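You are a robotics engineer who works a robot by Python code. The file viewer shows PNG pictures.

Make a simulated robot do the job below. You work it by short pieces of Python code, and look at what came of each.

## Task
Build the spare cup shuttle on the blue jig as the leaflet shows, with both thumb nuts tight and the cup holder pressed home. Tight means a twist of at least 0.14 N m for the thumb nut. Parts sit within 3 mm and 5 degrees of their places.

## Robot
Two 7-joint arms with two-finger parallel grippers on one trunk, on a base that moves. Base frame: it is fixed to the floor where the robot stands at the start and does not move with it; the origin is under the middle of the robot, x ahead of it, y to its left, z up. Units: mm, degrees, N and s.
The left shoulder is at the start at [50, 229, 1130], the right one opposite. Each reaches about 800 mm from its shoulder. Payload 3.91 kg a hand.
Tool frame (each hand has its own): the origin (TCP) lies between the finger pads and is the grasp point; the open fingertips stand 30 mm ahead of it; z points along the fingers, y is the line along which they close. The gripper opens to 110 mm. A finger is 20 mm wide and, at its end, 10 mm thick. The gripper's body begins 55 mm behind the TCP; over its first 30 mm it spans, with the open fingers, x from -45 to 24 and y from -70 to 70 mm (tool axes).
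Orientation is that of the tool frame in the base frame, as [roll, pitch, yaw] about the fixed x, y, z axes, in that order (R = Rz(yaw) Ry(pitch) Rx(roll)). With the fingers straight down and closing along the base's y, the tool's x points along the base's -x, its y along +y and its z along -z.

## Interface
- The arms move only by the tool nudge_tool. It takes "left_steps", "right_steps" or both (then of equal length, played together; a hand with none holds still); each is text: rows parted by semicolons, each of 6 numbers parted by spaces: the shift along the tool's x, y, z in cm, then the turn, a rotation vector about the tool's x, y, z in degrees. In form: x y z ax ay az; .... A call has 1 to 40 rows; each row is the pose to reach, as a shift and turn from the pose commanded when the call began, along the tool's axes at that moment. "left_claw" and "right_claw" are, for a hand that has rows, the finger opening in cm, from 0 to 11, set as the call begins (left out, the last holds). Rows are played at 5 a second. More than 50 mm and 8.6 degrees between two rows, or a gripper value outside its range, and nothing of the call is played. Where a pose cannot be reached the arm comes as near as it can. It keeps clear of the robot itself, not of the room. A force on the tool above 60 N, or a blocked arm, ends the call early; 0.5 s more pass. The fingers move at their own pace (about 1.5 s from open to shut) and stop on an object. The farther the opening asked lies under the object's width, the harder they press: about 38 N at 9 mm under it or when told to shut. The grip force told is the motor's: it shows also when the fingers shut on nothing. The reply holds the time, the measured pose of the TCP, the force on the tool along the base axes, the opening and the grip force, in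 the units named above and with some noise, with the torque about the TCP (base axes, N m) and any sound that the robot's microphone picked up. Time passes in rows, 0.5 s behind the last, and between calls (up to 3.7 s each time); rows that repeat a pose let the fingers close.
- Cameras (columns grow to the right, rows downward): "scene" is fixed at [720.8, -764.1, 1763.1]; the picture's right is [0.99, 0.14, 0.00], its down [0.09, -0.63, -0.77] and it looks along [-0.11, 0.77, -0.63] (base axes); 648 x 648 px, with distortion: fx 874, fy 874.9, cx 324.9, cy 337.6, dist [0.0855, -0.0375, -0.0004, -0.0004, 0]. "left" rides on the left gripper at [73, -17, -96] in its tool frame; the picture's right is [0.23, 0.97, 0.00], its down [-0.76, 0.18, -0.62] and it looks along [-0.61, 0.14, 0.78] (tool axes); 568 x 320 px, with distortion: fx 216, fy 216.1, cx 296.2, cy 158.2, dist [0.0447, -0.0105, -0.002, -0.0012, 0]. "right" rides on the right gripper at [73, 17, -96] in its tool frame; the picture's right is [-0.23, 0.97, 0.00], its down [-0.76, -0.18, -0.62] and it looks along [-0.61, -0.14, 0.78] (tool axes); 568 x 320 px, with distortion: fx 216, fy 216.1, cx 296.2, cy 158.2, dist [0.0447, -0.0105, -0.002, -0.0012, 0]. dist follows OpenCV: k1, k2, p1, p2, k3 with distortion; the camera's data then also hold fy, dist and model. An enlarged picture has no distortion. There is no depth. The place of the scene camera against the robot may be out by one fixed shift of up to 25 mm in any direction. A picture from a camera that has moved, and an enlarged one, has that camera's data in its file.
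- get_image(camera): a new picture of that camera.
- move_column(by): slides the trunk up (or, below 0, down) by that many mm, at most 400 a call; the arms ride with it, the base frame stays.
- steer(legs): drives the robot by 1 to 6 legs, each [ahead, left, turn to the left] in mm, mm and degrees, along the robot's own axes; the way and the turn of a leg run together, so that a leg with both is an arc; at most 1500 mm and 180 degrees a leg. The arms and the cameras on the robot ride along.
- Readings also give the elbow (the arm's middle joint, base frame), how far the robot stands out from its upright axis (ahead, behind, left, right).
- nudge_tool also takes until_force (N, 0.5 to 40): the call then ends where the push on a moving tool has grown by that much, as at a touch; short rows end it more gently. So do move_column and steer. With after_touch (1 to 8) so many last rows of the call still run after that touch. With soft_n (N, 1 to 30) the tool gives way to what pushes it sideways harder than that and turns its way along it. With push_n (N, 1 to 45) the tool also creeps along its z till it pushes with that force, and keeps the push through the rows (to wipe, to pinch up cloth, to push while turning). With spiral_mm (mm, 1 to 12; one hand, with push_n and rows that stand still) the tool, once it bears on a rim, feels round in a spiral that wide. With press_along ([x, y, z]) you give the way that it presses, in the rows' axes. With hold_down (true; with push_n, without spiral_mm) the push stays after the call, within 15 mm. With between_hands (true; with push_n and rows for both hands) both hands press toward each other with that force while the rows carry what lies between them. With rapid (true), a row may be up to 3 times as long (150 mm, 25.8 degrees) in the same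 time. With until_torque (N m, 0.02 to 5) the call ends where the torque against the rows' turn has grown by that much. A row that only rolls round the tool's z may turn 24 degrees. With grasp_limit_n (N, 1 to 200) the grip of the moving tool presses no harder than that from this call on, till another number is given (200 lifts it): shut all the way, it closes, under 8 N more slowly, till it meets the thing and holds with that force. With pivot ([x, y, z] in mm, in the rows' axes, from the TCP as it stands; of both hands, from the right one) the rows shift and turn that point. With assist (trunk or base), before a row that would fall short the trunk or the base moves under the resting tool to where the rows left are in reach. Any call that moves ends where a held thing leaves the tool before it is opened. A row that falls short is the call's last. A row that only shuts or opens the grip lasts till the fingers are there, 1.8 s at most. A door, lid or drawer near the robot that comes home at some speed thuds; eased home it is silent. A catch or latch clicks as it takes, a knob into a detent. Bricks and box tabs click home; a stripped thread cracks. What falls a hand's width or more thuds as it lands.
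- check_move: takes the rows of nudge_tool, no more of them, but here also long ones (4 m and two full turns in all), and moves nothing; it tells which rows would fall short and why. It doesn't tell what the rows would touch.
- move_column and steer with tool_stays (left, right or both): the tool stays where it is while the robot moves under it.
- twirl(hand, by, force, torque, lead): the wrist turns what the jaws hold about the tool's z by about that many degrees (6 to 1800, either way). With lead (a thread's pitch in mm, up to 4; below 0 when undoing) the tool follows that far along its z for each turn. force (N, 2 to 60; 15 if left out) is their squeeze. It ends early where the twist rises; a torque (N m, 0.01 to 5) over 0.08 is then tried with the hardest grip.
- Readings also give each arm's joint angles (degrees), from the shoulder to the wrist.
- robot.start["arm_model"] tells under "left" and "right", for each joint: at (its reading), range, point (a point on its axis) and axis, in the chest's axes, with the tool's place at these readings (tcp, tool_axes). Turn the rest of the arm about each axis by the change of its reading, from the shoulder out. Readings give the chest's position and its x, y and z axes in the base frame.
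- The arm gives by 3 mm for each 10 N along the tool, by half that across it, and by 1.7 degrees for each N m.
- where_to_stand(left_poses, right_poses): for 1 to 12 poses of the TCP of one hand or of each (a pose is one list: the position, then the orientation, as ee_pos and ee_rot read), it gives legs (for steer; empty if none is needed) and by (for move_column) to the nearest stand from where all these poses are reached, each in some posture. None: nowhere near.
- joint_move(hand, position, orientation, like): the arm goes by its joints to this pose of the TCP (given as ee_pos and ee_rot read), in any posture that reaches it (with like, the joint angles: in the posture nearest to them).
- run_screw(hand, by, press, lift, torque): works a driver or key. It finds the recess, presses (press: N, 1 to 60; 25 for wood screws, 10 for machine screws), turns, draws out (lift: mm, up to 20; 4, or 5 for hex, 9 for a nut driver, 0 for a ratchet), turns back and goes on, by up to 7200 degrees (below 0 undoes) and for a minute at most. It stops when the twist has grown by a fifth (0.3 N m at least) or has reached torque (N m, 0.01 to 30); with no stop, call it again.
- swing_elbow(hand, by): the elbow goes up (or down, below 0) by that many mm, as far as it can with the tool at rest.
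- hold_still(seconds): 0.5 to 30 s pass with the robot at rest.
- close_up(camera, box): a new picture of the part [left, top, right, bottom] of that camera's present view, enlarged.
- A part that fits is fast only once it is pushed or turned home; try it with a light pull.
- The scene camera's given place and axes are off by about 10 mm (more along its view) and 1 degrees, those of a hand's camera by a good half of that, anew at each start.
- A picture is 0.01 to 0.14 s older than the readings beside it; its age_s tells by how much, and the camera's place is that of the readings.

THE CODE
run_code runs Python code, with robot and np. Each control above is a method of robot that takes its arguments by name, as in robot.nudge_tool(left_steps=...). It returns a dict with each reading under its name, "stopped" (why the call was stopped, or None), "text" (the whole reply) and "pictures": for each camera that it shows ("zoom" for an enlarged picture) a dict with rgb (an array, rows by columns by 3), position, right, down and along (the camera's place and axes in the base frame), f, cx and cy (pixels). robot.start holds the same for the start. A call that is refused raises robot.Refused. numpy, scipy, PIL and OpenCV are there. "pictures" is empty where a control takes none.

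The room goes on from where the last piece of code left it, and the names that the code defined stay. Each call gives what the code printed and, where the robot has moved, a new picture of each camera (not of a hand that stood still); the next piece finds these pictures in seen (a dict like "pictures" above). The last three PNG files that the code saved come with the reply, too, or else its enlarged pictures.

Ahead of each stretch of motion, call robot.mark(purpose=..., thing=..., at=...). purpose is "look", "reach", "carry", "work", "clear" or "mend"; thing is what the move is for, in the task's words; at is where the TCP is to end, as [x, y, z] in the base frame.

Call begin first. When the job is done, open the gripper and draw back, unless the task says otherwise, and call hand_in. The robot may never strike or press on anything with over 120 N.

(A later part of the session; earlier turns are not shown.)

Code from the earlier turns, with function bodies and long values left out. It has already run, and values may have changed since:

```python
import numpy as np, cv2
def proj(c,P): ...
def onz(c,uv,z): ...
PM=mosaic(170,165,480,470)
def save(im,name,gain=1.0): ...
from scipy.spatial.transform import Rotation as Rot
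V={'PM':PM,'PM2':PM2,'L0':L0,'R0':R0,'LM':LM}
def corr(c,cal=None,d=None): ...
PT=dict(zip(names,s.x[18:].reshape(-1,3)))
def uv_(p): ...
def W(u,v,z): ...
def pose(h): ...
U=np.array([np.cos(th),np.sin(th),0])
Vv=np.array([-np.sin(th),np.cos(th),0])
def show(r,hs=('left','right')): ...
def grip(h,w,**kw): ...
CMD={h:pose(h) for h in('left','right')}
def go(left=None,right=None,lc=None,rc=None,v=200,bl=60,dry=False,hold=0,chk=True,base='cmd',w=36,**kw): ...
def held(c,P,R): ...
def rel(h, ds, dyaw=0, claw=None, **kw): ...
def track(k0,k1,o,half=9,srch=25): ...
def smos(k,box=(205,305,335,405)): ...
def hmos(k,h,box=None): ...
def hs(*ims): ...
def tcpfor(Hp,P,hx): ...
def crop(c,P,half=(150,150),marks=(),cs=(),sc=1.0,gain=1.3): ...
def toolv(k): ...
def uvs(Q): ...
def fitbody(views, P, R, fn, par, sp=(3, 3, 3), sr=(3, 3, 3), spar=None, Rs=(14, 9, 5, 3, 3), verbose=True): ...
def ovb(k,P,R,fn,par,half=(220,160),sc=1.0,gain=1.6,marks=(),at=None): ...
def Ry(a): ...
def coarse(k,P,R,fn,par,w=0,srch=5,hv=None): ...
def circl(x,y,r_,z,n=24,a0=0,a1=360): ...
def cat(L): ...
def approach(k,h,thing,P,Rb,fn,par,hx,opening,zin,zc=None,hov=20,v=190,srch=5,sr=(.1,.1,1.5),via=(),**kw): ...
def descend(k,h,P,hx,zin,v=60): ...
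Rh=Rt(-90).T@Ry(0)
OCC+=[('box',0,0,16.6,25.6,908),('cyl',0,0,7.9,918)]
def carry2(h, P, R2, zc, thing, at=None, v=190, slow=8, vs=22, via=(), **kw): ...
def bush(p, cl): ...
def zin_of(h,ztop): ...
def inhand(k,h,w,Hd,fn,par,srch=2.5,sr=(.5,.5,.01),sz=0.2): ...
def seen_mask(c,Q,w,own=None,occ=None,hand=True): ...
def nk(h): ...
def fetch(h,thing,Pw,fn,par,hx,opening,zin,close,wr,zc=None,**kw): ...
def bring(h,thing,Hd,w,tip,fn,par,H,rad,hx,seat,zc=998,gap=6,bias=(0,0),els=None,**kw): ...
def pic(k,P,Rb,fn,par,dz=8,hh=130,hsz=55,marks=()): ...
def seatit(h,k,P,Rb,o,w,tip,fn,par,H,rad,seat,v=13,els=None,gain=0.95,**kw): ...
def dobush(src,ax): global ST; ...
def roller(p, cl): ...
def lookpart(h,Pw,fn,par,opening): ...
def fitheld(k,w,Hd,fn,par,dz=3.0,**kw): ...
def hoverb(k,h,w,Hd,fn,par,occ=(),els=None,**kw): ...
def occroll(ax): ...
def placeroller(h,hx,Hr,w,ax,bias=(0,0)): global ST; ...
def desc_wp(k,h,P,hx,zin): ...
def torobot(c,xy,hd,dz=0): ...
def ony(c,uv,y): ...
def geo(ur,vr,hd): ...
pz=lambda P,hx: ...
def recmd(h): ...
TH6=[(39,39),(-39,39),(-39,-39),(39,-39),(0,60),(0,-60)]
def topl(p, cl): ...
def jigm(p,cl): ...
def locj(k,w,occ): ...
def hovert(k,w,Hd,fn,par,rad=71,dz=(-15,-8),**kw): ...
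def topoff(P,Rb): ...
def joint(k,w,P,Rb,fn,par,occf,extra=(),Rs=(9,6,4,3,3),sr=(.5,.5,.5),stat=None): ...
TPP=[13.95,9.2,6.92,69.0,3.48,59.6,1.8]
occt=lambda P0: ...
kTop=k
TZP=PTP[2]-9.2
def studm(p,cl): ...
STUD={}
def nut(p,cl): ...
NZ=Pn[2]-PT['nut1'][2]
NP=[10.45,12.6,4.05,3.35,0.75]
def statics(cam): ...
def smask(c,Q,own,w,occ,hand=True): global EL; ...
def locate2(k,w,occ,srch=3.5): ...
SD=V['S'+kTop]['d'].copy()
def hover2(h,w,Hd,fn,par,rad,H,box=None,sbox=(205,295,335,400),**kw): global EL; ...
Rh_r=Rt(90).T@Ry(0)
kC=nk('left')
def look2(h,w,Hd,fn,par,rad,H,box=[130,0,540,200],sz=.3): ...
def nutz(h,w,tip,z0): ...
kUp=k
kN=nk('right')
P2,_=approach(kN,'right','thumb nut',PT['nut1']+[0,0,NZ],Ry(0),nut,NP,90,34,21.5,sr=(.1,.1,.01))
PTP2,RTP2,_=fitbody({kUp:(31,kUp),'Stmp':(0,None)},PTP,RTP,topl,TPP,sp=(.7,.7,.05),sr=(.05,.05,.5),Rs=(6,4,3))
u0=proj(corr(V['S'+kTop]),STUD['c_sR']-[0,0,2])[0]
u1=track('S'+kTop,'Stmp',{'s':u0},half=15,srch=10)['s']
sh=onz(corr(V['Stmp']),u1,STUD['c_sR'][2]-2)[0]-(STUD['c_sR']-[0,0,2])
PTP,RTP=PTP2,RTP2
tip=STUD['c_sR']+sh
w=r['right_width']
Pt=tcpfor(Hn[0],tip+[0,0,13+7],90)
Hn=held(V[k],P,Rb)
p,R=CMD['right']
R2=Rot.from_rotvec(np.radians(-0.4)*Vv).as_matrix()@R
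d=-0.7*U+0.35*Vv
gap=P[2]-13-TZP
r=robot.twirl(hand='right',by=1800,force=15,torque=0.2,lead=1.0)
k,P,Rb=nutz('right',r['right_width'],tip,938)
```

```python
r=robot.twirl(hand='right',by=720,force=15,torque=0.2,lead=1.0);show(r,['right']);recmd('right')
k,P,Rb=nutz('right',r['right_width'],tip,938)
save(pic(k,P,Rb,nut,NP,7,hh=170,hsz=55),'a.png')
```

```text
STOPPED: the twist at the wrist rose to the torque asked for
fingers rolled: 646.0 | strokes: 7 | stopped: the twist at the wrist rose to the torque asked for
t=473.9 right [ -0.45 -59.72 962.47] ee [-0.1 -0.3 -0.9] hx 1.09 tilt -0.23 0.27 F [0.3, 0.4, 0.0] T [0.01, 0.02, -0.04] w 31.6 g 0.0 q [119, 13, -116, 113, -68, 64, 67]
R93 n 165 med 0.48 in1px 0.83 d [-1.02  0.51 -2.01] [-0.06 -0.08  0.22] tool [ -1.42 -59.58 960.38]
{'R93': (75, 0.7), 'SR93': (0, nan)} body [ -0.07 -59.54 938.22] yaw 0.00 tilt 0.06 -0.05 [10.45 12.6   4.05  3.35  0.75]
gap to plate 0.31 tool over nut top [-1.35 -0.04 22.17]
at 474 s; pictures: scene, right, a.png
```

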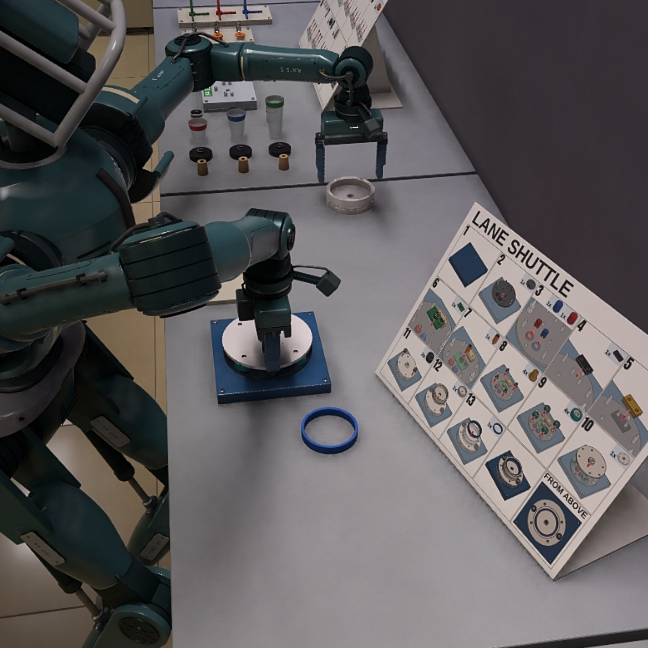

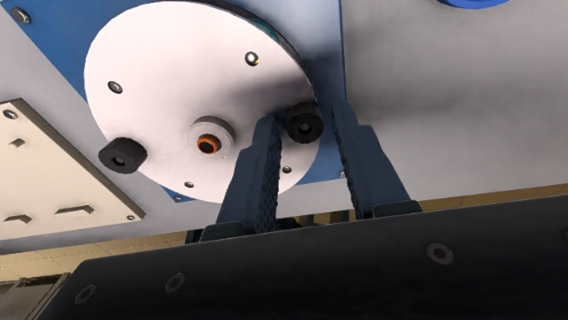

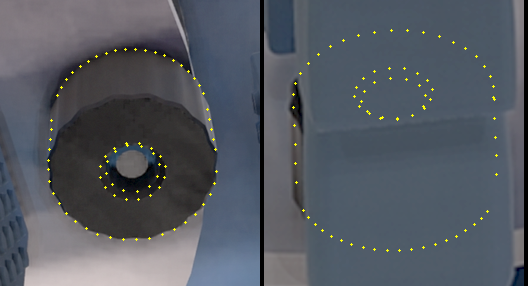

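```python
kR93=k;OCC.append(('cyl',0,-60,11,938.6))
p,R=CMD['right'];robot.mark(purpose='clear',thing='thumb nut',at=(p+[0,0,35]).round(0).tolist())
r=go(right=[(p+[0,0,35],R)],v=110)
def ringm(p,cl):
    # origin: middle of the top; p: outer r, inner r, height
    a=np.degrees(np.arctan2(cl[1],cl[0]))
    L=[circl(0,0,p[0],-0.3,40,a+95,a+265),circl(0,0,p[1],-0.3,30,a-70,a+70),circl(0,0,p[1],-p[2],30,a+120,a+240)]
    if np.hypot(cl[0],cl[1])>p[0]*1.5: L.append(circl(0,0,p[0],-p[2],30,a-55,a+55))
    return cat(L)
Pg0=onz(corr(PM),(957,1572),893)[0]
Pg,_,RGP=fitbody({k_:(None,None) for k_ in('PM','R0','R1')},Pg0,Ry(0),ringm,[37.5,34,13],sp=(2,2,2),spar=[2,2,2],sr=(.1,.1,.01),Rs=(14,9,6,4,3))
def cupm(p,cl):
    # origin: middle of the rim's top; p: outer r, inner r, height, depth, hole r, inner chamfer, outer chamfer
    a=np.degrees(np.arctan2(cl[1],cl[0]))
    L=[circl(0,0,p[0],-p[6],40,a+95,a+265),circl(0,0,p[1],-p[5],30,a-60,a+60),circl(0,0,p[1],-p[3],30,a+120,a+240),circl(0,0,p[4],-p[3],20),circl(0,0,p[0],-p[2],24,a-35,a+35)]
    return cat(L)
Pc0=np.r_[PT['cup'][:2],910]
Pcu,_,CUP=fitbody({'PM':(None,None),'L2':(110,'L2'),'R1':(110,'R1'),'L1':(110,'L1')},Pc0,Ry(0),cupm,[43.5,37.8,30,13.5,6.5,1,.5],sp=(1,1,2),spar=[2,2,2,2,.5,.5,.5],sr=(.1,.1,.01),Rs=(14,9,6,4,3))
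save(hs(ovb('PM',Pg,Ry(0),ringm,RGP,half=(190,160),sc=1.2,gain=1.2,at=Pg-[0,0,6]),ovb('PM',Pcu,Ry(0),cupm,CUP,half=(160,130),sc=1.5,gain=1.0,at=Pcu-[0,0,14])),'a.png')
```

```text
t=475.4 right [ -2.05 -59.93 996.09] ee [ 0.9  1.9 -1. ] hx 1.10 tilt 0.00 0.34 F [0.1, -0.7, 0.2] T [-0.05, 0.0, -0.03] w 31.6 g 0.1 q [122, 15, -112, 112, -64, 68, 65]
   err [-1.55 -0.06 -1.34] yaw 0.01
{'PM': (111, 0.52), 'R0': (113, 0.74), 'R1': (111, 0.43)} body [  68.48 -172.53  892.74] yaw -0.00 tilt 0.00 0.01 [36.77 35.87 17.54]
{'PM': (140, 0.25), 'L2': (111, 0.29), 'R1': (91, 0.7), 'L1': (141, 0.25)} body [213.17 454.32 911.08] yaw 0.00 tilt -0.03 0.01 [40.75 41.24 36.21 16.29  6.78  0.2   0.67]
at 475 s; pictures: scene, right, a.png
```

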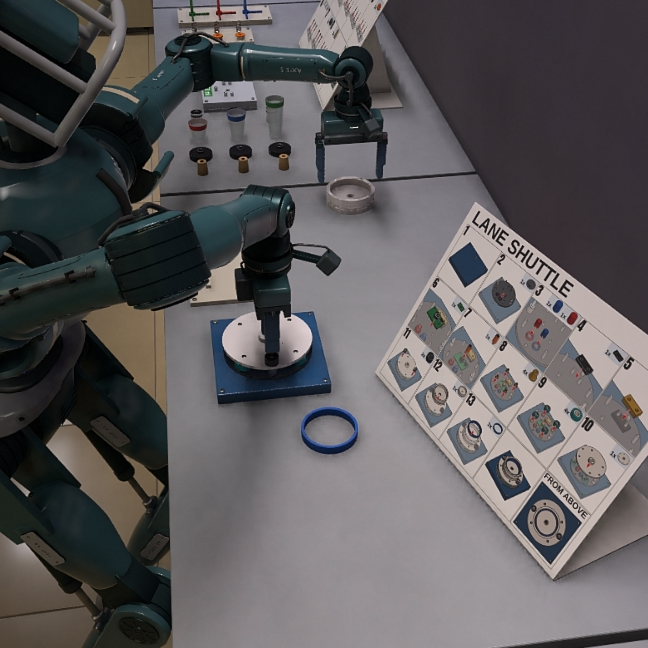

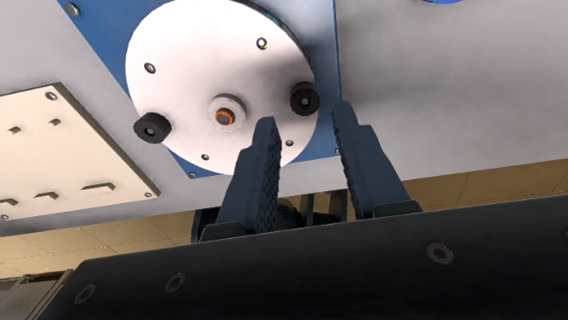

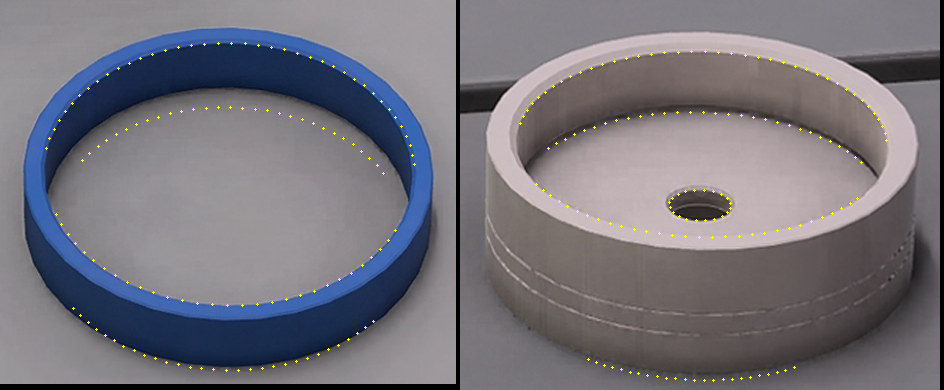

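```python
Pg,_,RGP=fitbody({k_:(None,None) for k_ in('PM','R0','R1')},np.r_[Pg[:2],893],Ry(0),ringm,[40.3,36.5,13],sp=(2,2,2),spar=[1,1,2],sr=(.1,.1,.01),Rs=(9,6,4,3))
Pcu,_,CUP=fitbody({'PM':(None,None),'L2':(110,'L2'),'R1':(110,'R1'),'L1':(110,'L1')},np.r_[Pcu[:2],912],Ry(0),cupm,[46.5,40.8,32,16.5,6.8,1.5,.5],sp=(1,1,2),spar=[1,1,2,2,.5,.5,.5],sr=(.1,.1,.01),Rs=(9,6,4,3))
P2c,_,CUP2=fitbody({kC:(104,kC)},coarse(kC,Pcu,Ry(0),cupm,CUP,104,5,kC),Ry(0),cupm,CUP,sp=(2,2,.05),sr=(.1,.1,.01),spar=[.3,.3,.01,.3,.2,.3,.3],Rs=(6,4,3))
k=nk('right');hmos(k,'right',[40,0,440,200]);locj(k,32,OCC+[('cyl',0,0,70,925.5)])
PTP,RTP,_=fitbody({k:(32,k)},PTP,RTP,topl,TPP,sp=(.7,.7,.3),sr=(.2,.2,.5),Rs=(8,5,4,3))
NU={}
for n in('c_sL','c_sR'):
    S_,_,_=fitbody({k:(32,k)},STUD[n],Ry(0),lambda p,cl:circl(0,0,1.95,0,24),[0],sp=(.7,.7,.01),sr=(.01,.01,.01),Rs=(7,4,3))
    NU[n],_,_=fitbody({k:(32,k)},np.r_[S_[:2],938],Ry(0),nut,NP,sp=(.05,.05,1),sr=(.1,.1,.01),Rs=(5,4,3))
for kk in('R85','R86','R92',kR93):
    t_=STUD['c_sL' if kk in('R85','R86') else 'c_sR'];N_,_,_=fitbody({kk:(32,kk)},np.r_[t_[:2],938.3],Ry(0),nut,NP,sp=(1,1,.01),sr=(.01,.01,.01),Rs=(8,5,4,3),verbose=False)
    S_,_,_=fitbody({kk:(32,kk)},N_-[0,0,3],Ry(0),lambda p,cl:circl(0,0,1.95,0,24),[0],sp=(.01,.01,2),sr=(.01,.01,.01),Rs=(6,4,3),verbose=False);print(kk,'stud tip under nut top by %.2f'%(N_[2]-S_[2]))
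save(hs(ovb('PM',Pg,Ry(0),ringm,RGP,half=(190,160),sc=1.0,gain=1.2,at=Pg-[0,0,6]),ovb('PM',Pcu,Ry(0),cupm,CUP,half=(160,130),sc=1.2,gain=1.0,at=Pcu-[0,0,14]),ovb(kC,P2c,Ry(0),cupm,CUP2,half=(430,430),sc=.4,gain=1.0,at=P2c-[0,0,5])),'a.png')
save(hs(*[crop(V[k],NU[n]-[0,0,7],(140,120),sc=1.5,gain=1.8) for n in NU]),'b.png')
```

```text
{'PM': (130, 0.5), 'R0': (130, 0.75), 'R1': (130, 0.25)} body [  68.49 -172.69  893.59] yaw 0.00 tilt 0.01 -0.01 [40.47 36.39 13.2 ]
{'PM': (143, 0.25), 'L2': (114, 0.48), 'R1': (92, 0.52), 'L1': (144, 0.26)} body [213.22 454.36 912.3 ] yaw -0.00 tilt -0.01 -0.02 [47.04 41.33 32.34 17.62  6.79  1.36  0.53]
{'L80': (137, 0.5)} body [215.02 454.99 912.3 ] yaw -0.00 tilt 0.04 0.02 [47.08 41.05 32.34 17.69  6.91  1.33  0.58]
Traceback (most recent call last):
  File "code96", line 5, in <module>
    k=nk('right');hmos(k,'right',[40,0,440,200]);locj(k,32,OCC+[('cyl',0,0,70,925.5)])
  File "code65", line 9, in nk
    for k in [k for k in V if 'G' in V[k]][:-8]: V[k].pop('G')
                                                 ~~~~~~~~^^^^^
KeyError: 'G'
at 475 s; pictures: none, as the robot has not moved
```

```python
del V['Stmp']
k=nk('right');hmos(k,'right',[40,0,440,200]);locj(k,32,OCC+[('cyl',0,0,70,925.5)])
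PTP,RTP,_=fitbody({k:(32,k)},PTP,RTP,topl,TPP,sp=(.7,.7,.3),sr=(.2,.2,.5),Rs=(8,5,4,3))
NU={}
for n in('c_sL','c_sR'):
    NU[n],_,_=fitbody({k:(32,k)},np.r_[STUD[n][:2],938],Ry(0),nut,NP,sp=(.5,.5,1),sr=(.1,.1,.01),Rs=(7,5,4,3))
for kk in('R85','R86','R92',kR93):
    t_=STUD['c_sL' if kk in('R85','R86') else 'c_sR'];N_,_,_=fitbody({kk:(32,kk)},np.r_[t_[:2],938.3],Ry(0),nut,NP,sp=(1,1,.01),sr=(.01,.01,.01),Rs=(8,5,4,3),verbose=False)
    S_,_,_=fitbody({kk:(32,kk)},N_-[0,0,3],Ry(0),lambda p,cl:circl(0,0,1.95,0,24),[0],sp=(.01,.01,2),sr=(.01,.01,.01),Rs=(6,4,3),verbose=False);print(kk,'stud tip under nut top by %.2f'%(N_[2]-S_[2]))
a_=hs(ovb('PM',Pg,Ry(0),ringm,RGP,half=(190,160),sc=.9,gain=1.2,at=Pg-[0,0,6]),ovb('PM',Pcu,Ry(0),cupm,CUP,half=(160,130),sc=1.1,gain=1.0,at=Pcu-[0,0,14]),ovb(kC,P2c,Ry(0),cupm,CUP2,half=(430,430),sc=.35,gain=1.0,at=P2c-[0,0,5]),*[crop(V[k],NU[n]-[0,0,7],(130,120),sc=1.2,gain=1.8) for n in NU]);save(a_,'a.png')
```

```text
R95 jig n 112 med 0.50 d [ 0.94 -0.2  -0.48] [0.06 0.05 0.03] tool [ -1.16 -60.05 995.66]
{'R95': (178, 0.38)} body [ -0.34  -1.29 935.15] yaw -0.26 tilt -0.11 -0.22 [13.95  9.2   6.92 69.    3.48 59.6   1.8 ]
{'R95': (75, 0.74)} body [ -0.48  59.06 938.5 ] yaw 0.00 tilt -0.00 0.01 [10.45 12.6   4.05  3.35  0.75]
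{'R95': (77, 0.72)} body [  0.13 -60.75 938.89] yaw -0.00 tilt -0.01 -0.00 [10.45 12.6   4.05  3.35  0.75]
R85 stud tip under nut top by 2.34
R86 stud tip under nut top by 1.82
R92 stud tip under nut top by 2.78
R93 stud tip under nut top by 1.90
at 475 s; pictures: a.png
```

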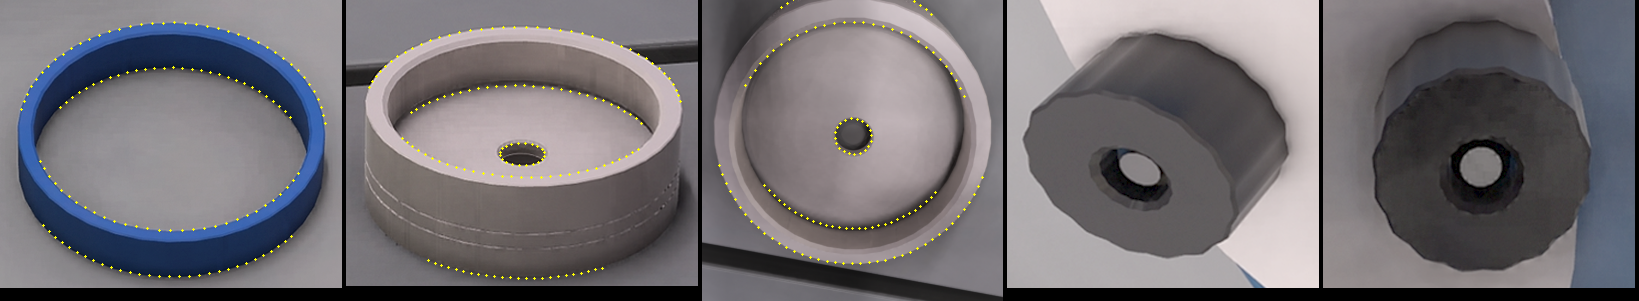

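```python
CUP=[47.05,41.0,32.3,17.0,6.85,1.35,0.55]
P2c,_,_=fitbody({kC:(104,kC)},P2c,Ry(0),cupm,CUP,sp=(2,2,.05),sr=(.1,.1,.01),spar=[.01,.3,.01,.5,.01,.3,.01],Rs=(5,4,3))
robot.mark(purpose='reach',thing='cup holder',at=(P2c+[0,0,11]).round(0).tolist())
p,R=CMD['right'];wl=desc_wp(kC,'left',P2c,-90,11)
r=go(left=wl,right=[(W(-65,-380,998),R),(W(-80,-440,958),R)],v=190,bl=30)
Hc=inhand(nk('left'),'left',104,(np.array([0,0,zin_of('left',P2c[2])]),Rh),cupm,CUP,srch=3.5)
assert abs(Hc[0][1])<3 and abs(Hc[0][0])<3
r=grip('left',82);w=r['left_width'];assert 91<w<95
Hc=inhand(nk('left'),'left',w,(Hc[0]*[1,0,1],Rh),cupm,CUP,srch=2.5,sz=.6)
smos('Sref',(205,295,335,400));V['Sref']['d']=SD.copy()
PTP,RTP,_=fitbody({'Sref':(0,None)},np.r_[PTP[:2],934.1],Ry(0),topl,TPP,sp=(1,1,.01),sr=(.01,.01,.5),Rs=(8,5,4,3))
save(V['Sref']['rgb'][20:540,60:700],'a.png',1.1)
```

```text
{'L80': (137, 0.47)} body [215.01 454.99 912.31] yaw -0.00 tilt 0.03 0.03 [47.05 41.03 32.3  15.93  6.85  1.38  0.55]
t=478.6 left [213.83 454.92 923.11] ee [ 1.2 -1.5  0.6] hx -90.09 tilt 0.04 -0.14 F [-0.5, -0.4, -0.1] T [-0.01, 0.0, 0.02] w 103.7 g 0.0 q [105, 88, -109, 91, -90, 86, -68]
t=478.6 right [ -80.8  -439.98  956.77] ee [ 1.  -0.6 -0.8] hx 1.02 tilt -0.13 0.35 F [0.7, -0.7, -0.9] T [0.01, 0.01, -0.02] w 31.6 g 0.1 q [123, 76, -126, 108, -83, 84, 8]
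   err [-1.01  0.9  -0.81] yaw -0.09
   err [-0.8   0.02 -1.23] yaw -0.07
L96 in hand [ 0.21 -0.58 11.54] [ 0.03  0.12 -0.  ]
t=479.1 left [213.92 454.79 923.2 ] ee [ 1.  -1.5  0.6] hx -90.09 tilt 0.05 -0.14 F [0.0, 0.0, -0.2] T [-0.03, 0.07, 0.02] w 94.3 g 38.0 q [105, 88, -109, 91, -90, 86, -68]
L97 in hand [ 0.13 -0.21 11.79] [0.05 0.09 0.  ]
{'Sref': (201, 0.25)} body [ -1.    -0.04 934.1 ] yaw -0.09 tilt 0.00 0.00 [13.95  9.2   6.92 69.    3.48 59.6   1.8 ]
at 479 s; pictures: scene, right, left, a.png
```

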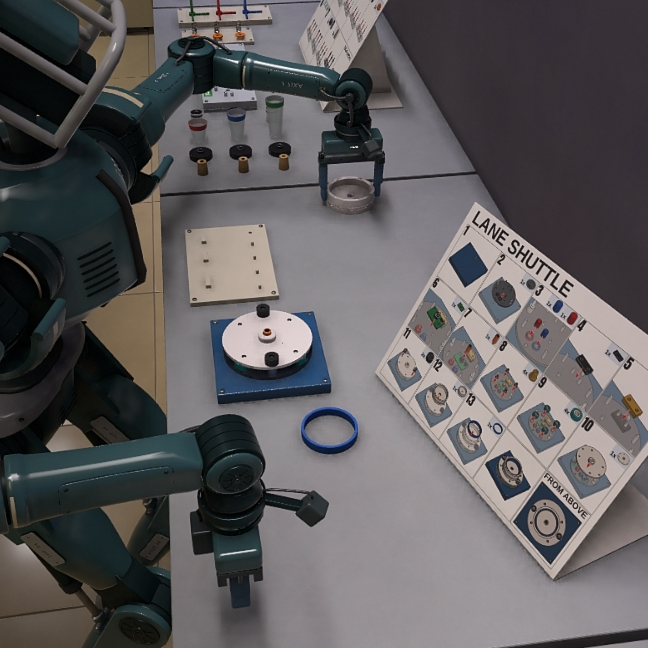

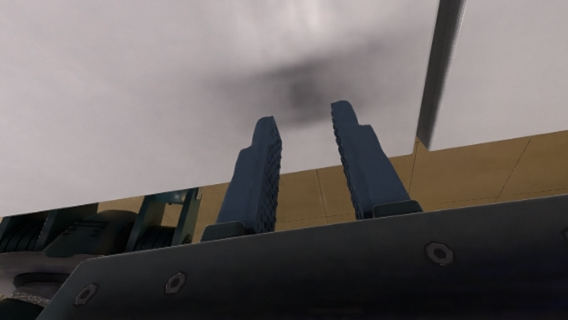

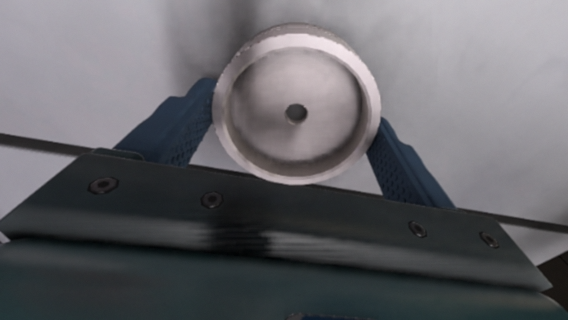

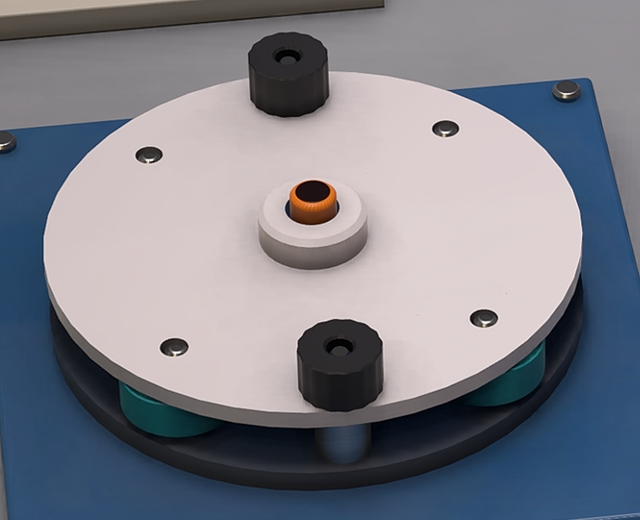

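```python
import inspect
print(Hc, w, PTP, uv_(PTP), TZP, CUP, RGP)
print(CMD)
```

```text
(array([ 0.13, -0.21, 11.79]), array([[ 0., -1., -0.],
       [-1., -0.,  0.],
       [-0.,  0., -1.]])) 94.3 [492.52 263.72 934.1 ] [ -1.    -0.04 934.1 ] 924.9042796889416 [47.05, 41.0, 32.3, 17.0, 6.85, 1.35, 0.55] [40.47 36.39 13.2 ]
{'left': (array([560.68, 761.83, 923.92]), array([[ 0.3 , -0.95, -0.  ],
       [-0.95, -0.3 ,  0.  ],
       [ 0.  , -0.  , -1.  ]])), 'right': (array([ 550.49, -179.5 ,  958.  ]), array([[ 0.95,  0.32,  0.  ],
       [ 0.32, -0.95,  0.  ],
       [ 0.  ,  0.  , -1.  ]]))}
at 479 s; pictures: none, as the robot has not moved
```

```python
r=robot.get_image(camera='scene');im=r['pictures']['scene']['rgb']
from PIL import Image
Image.fromarray(im).resize((1100,1100)).save('a.png')
r=robot.get_image(camera='left');im=r['pictures']['left']['rgb']
Image.fromarray(im).resize((1136,640)).save('b.png')
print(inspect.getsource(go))
print(OCC)
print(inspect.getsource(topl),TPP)
```

```text
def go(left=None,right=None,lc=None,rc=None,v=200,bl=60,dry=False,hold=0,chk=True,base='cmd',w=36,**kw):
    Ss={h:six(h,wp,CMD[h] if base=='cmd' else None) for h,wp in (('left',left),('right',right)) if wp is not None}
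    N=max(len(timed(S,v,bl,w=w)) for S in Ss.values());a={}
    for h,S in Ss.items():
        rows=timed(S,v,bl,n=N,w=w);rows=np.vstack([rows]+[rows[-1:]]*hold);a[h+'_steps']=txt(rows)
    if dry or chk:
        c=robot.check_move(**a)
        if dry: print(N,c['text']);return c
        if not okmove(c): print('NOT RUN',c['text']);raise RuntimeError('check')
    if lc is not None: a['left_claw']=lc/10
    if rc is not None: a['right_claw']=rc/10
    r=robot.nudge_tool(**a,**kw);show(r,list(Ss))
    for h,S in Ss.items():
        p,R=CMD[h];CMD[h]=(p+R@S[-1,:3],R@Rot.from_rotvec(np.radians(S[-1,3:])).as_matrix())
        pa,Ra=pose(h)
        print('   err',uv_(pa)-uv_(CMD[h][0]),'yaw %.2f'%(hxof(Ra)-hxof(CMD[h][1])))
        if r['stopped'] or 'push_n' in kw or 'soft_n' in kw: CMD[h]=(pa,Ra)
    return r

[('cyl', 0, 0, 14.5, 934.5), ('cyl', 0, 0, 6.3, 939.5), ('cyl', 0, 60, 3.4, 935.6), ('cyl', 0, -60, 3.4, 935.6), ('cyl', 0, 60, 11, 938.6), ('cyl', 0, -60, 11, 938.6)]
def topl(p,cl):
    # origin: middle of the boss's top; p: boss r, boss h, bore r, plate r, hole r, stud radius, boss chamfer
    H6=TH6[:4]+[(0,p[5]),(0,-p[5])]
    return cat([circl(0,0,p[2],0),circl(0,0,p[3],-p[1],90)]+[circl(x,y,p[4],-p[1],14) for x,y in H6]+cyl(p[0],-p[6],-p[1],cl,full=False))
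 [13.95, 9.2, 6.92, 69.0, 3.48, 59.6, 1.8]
at 479 s; pictures: a.png, b.png
```

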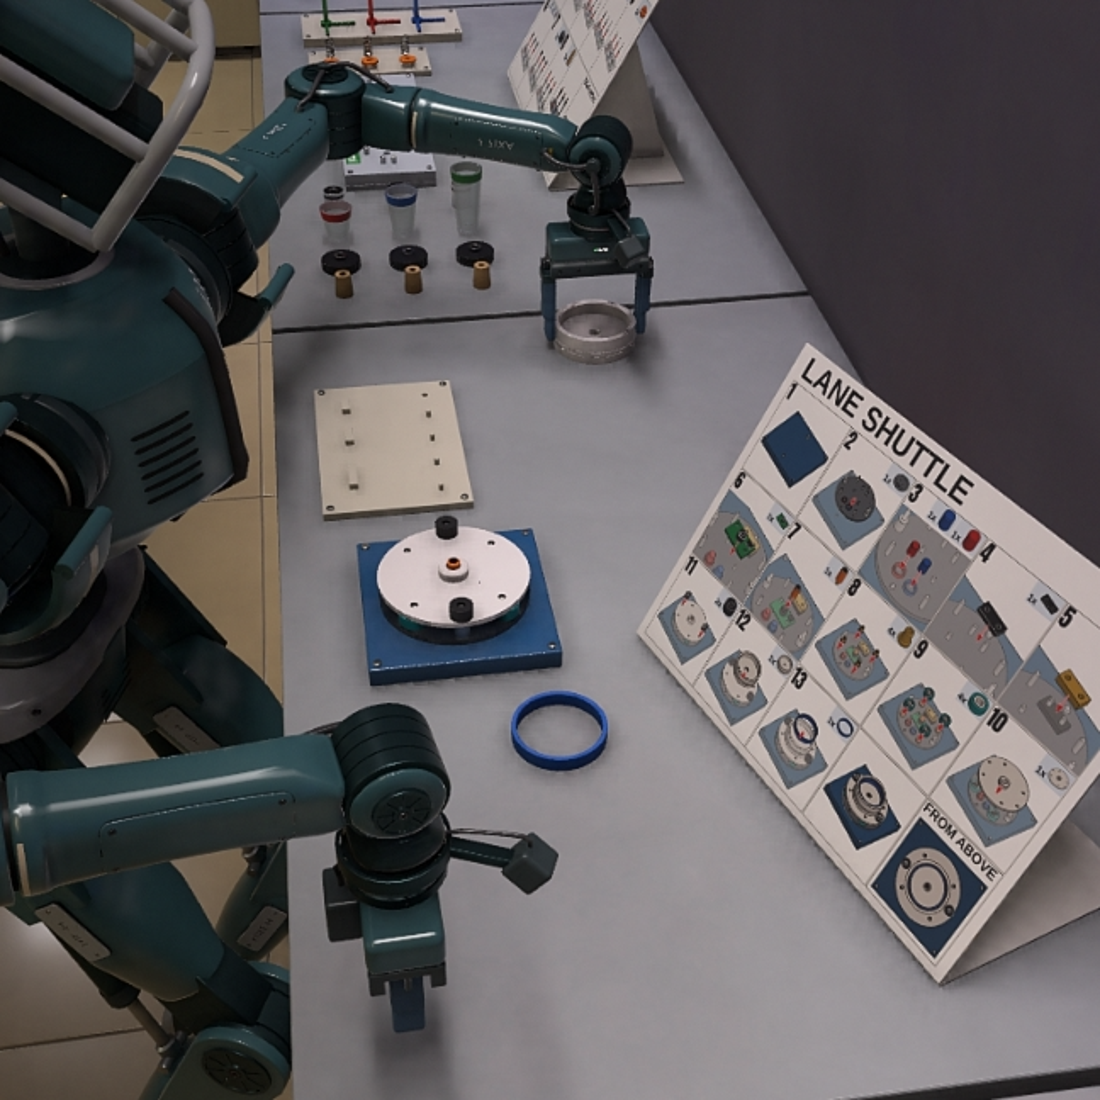

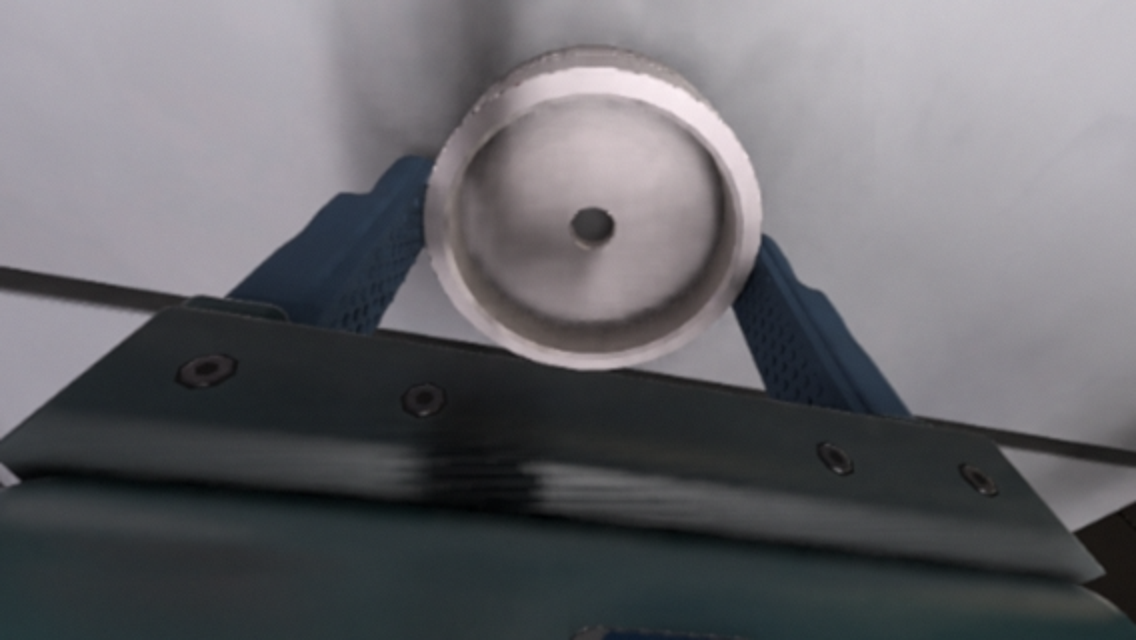

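```python
CUP[3]=15.9
Pt=tcpfor(Hc[0],PTP+[0,0,32.3+11],-90);Pe=tcpfor(Hc[0],np.r_[PTP[:2],TZP+32.3],-90);print(uv_(Pt),uv_(Pe))
r=carry2('left',Pt,-90,1012,'cup holder',at=Pe,slow=12)
k,P,Rb=hover2('left',w,Hc,cupm,CUP,48,32.3)
print(uv_(P),uv_(P)-uv_(PTP))
save(pic(k,P,Rb,cupm,CUP,dz=15,hh=140,hsz=70),'a.png')
```

```text
[ -1.21   0.08 989.19] [ -1.21   0.08 968.99]
t=483.7 left [ -1.7    2.3  988.55] ee [ 0.  -2.5  1.8] hx -90.16 tilt -0.05 -0.05 F [-0.1, -0.3, -0.9] T [-0.01, 0.02, -0.01] w 94.2 g 38.2 q [109, 25, -99, 121, -76, 81, 23]
L98 n 98 med 0.28 in1px 0.91 d [-0.85 -0.71 -0.08] [ 0.01 -0.04  0.16] tool [ -2.66   1.54 988.46]
{'L98': (99, 0.51), 'SL98': (118, 0.75)} body [ -2.48   1.5  976.49] yaw 0.00 tilt 0.24 -0.40 [47.05 41.   32.3  15.9   6.85  1.35  0.55]
in hand [ 0.03 -0.18 11.96] tool-cmd [-1.46  1.46 -0.73]
[ -2.48   1.5  976.49] [-1.49  1.54 42.39]
at 484 s; pictures: scene, left, a.png
```

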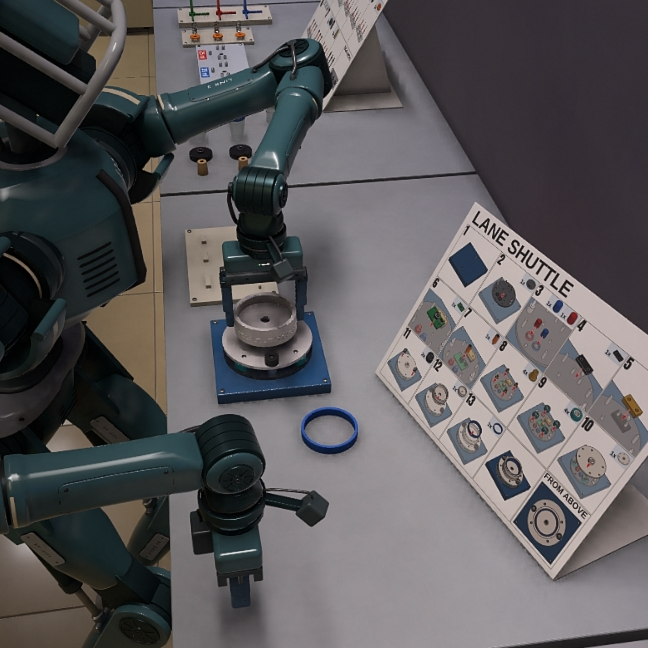

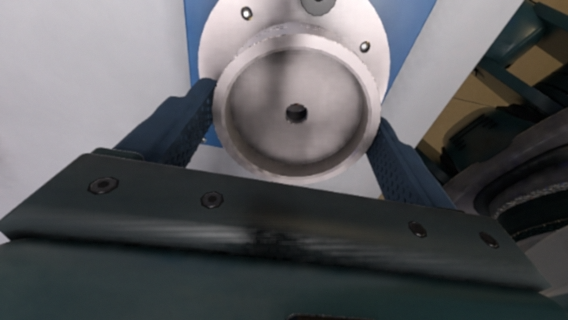

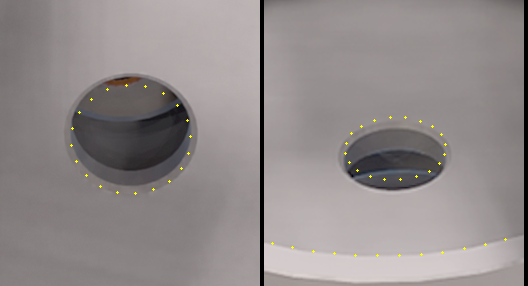

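```python
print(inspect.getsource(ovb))
Qx,Tx=cat([circl(0,0,TPP[3],-TPP[1],120)]+[circl(x,y,TPP[4],-TPP[1],14) for x,y in TH6[:4]])
a=ovb(k,P,Rb,cupm,CUP,half=(600,480),sc=0.8,at=P-[0,0,15]);b=ovb('S'+k,P,Rb,cupm,CUP,half=(300,300),sc=1.28,at=P-[0,0,25],gain=1.5)
save(hs(a,b),'a.png')
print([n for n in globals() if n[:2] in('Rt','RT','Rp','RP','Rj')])
```

```text
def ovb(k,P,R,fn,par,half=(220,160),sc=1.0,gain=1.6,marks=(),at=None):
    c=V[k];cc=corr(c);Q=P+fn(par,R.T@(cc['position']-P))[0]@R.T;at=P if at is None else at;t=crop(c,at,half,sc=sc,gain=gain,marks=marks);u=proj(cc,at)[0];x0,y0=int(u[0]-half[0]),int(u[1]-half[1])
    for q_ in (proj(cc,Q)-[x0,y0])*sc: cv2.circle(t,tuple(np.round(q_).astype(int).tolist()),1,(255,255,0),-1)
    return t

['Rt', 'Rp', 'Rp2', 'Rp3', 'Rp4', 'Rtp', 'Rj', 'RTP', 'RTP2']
at 484 s; pictures: a.png
```

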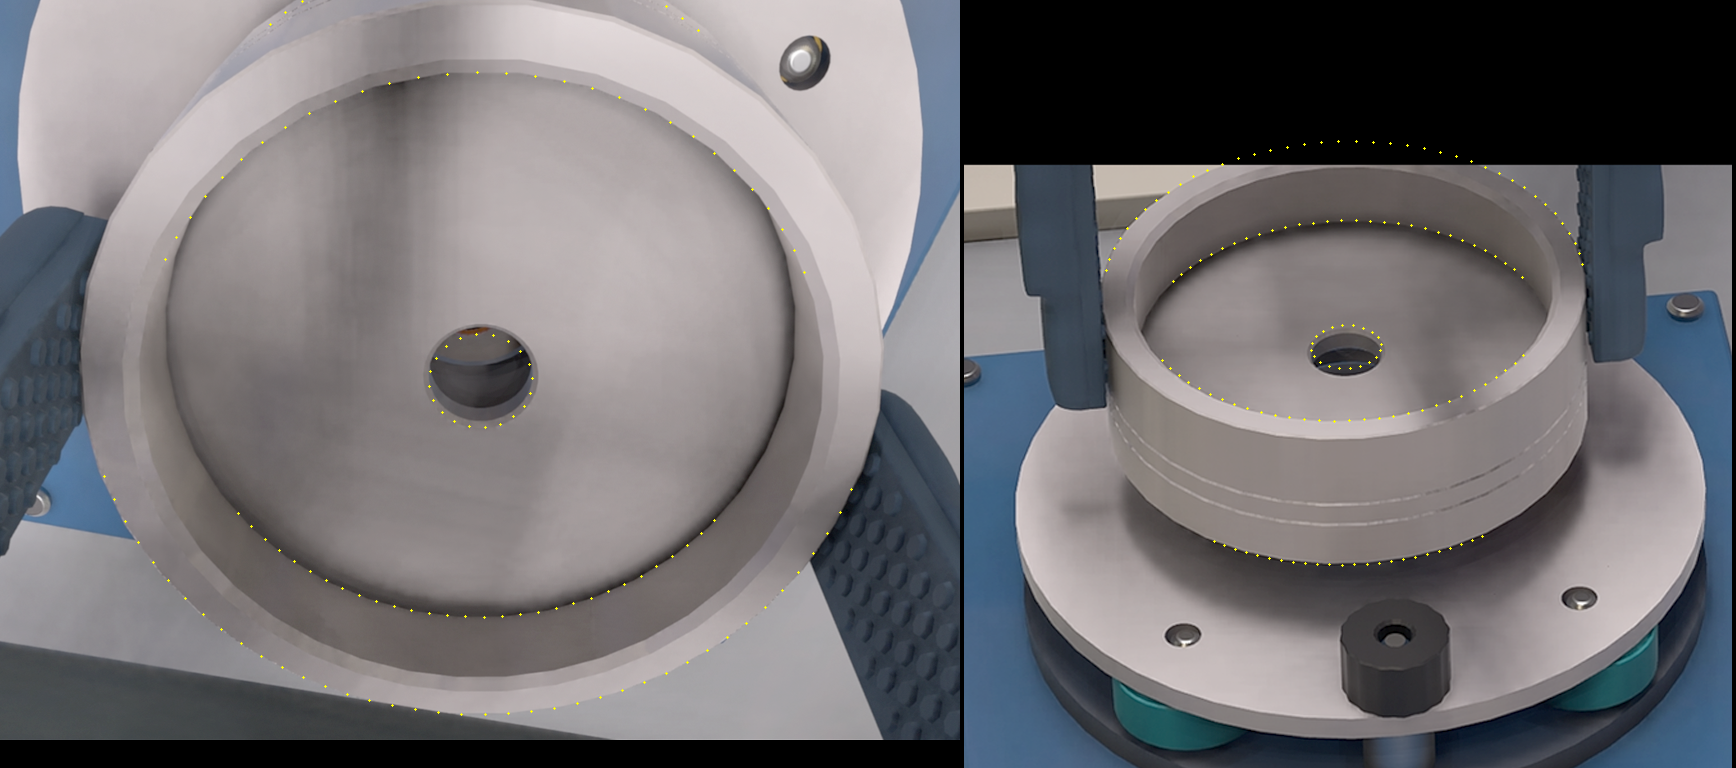

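```python
d=uv_(PTP)-uv_(P);gap=uv_(P)[2]-32.3-TZP;print(d,gap)
r=rel('left',[(d[0],d[1],-3),(d[0],d[1],-gap-2)],v=12,bl=1.5,soft_n=2,until_force=14)
k,P,Rb=hover2('left',w,Hc,cupm,CUP,48,32.3,sbox=(205,280,335,400))
print(uv_(P),uv_(P)-uv_(PTP),'gap',uv_(P)[2]-32.3-TZP)
a=ovb(k,P,Rb,cupm,CUP,half=(600,480),sc=0.8,at=P-[0,0,15]);b=ovb('S'+k,P,Rb,cupm,CUP,half=(300,300),sc=1.28,at=P-[0,0,20],gain=1.5)
save(hs(a,b),'a.png')
```

```text
[  1.49  -1.54 -42.39] 19.28762932684367
t=486.5 left [ -1.23   0.45 972.26] ee [ 2.  -1.6  1.9] hx -90.14 tilt 0.09 -0.09 F [0.3, 1.8, 4.5] T [0.03, -0.03, 0.03] w 94.2 g 37.6 q [107, 25, -100, 121, -78, 80, 23]
   err [-1.51  1.91  4.36] yaw -0.14
L99 n 130 med 0.50 in1px 0.90 d [ 0.06 -0.5   0.53] [ 0.07 -0.04  0.13] tool [ -1.2    0.01 972.83]
{'L99': (112, 1.02), 'SL99': (131, 0.51)} body [ -0.97  -0.26 961.41] yaw -0.01 tilt -0.18 0.10 [47.05 41.   32.3  15.9   6.85  1.35  0.55]
in hand [ 0.26 -0.2  11.42] tool-cmd [ 0.03 -0.44  0.57]
[ -0.97  -0.26 961.41] [ 0.03 -0.21 27.31] gap 4.206318394928189
at 487 s; pictures: scene, left, a.png
```

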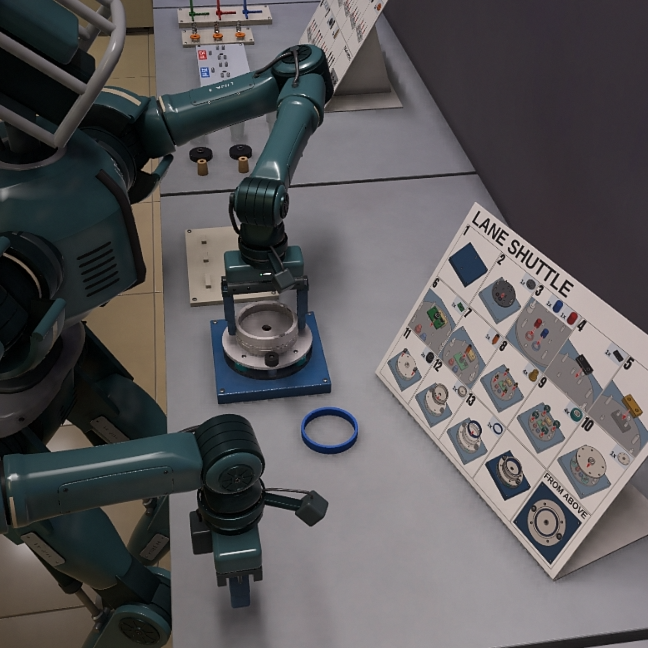

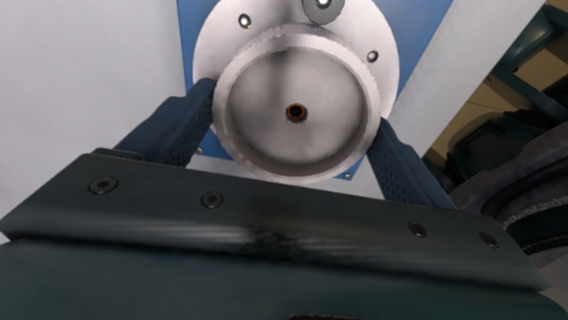

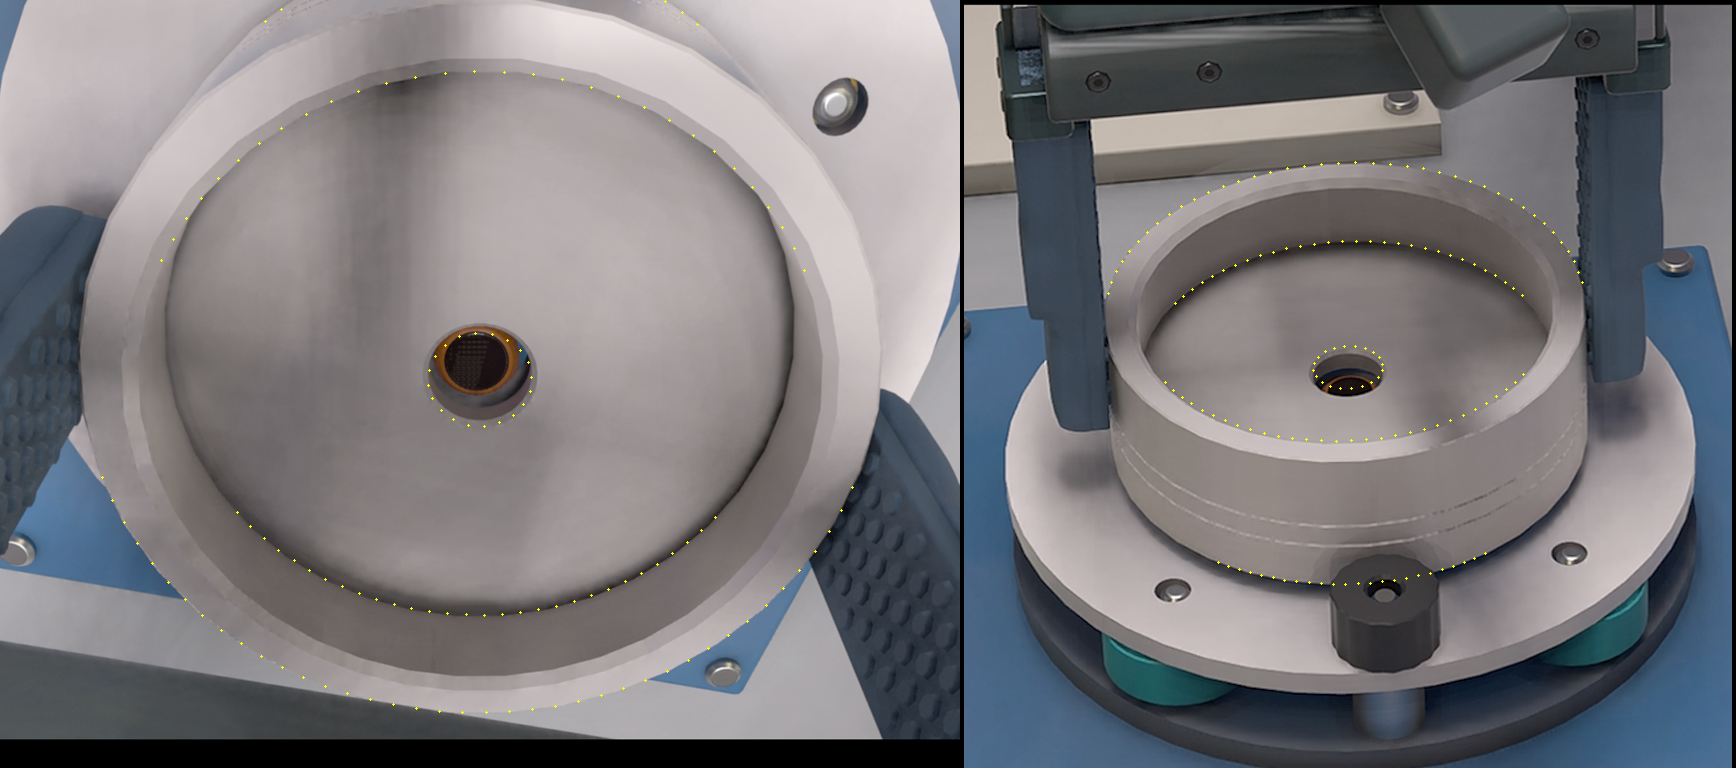

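```python
robot.mark(purpose='work',thing='cup holder',at=Pe.round(0).tolist())
r=robot.nudge_tool(left_steps=';'.join(['0 0 0 0 0 0']*7),push_n=32);show(r,['left']);CMD['left']=pose('left')
k,P,Rb=hover2('left',w,Hc,cupm,CUP,48,32.3,sbox=(205,280,335,400))
print(uv_(P),uv_(P)-uv_(PTP),'gap',uv_(P)[2]-32.3-TZP)
a=ovb(k,P,Rb,cupm,CUP,half=(600,480),sc=0.8,at=P-[0,0,15]);b=ovb('S'+k,P,Rb,cupm,CUP,half=(300,300),sc=1.28,at=P-[0,0,20],gain=1.5)
save(hs(a,b),'a.png')
```

```text
heard: snap
t=488.1 left [ -0.62   0.58 968.64] ee [-0.8 -2.3  1.2] hx -90.11 tilt 0.08 -0.26 F [-0.3, 3.0, 31.0] T [0.16, 0.29, -0.03] w 94.2 g 38.2 q [106, 25, -101, 121, -79, 79, 23]
L100 n 133 med 0.50 in1px 0.88 d [-0.43 -0.51  0.06] [0.03 0.01 0.1 ] tool [ -1.16   0.09 968.73]
{'L100': (101, 0.83), 'SL100': (131, 0.5)} body [ -1.23   0.44 956.5 ] yaw -0.01 tilt -0.20 -0.23 [47.05 41.   32.3  15.9   6.85  1.35  0.55]
in hand [-0.4   0.09 12.23] tool-cmd [-0.54 -0.49  0.09]
[ -1.23   0.44 956.5 ] [-0.24  0.48 22.4 ] gap -0.7014580280775817
at 488 s; pictures: scene, left, a.png
```

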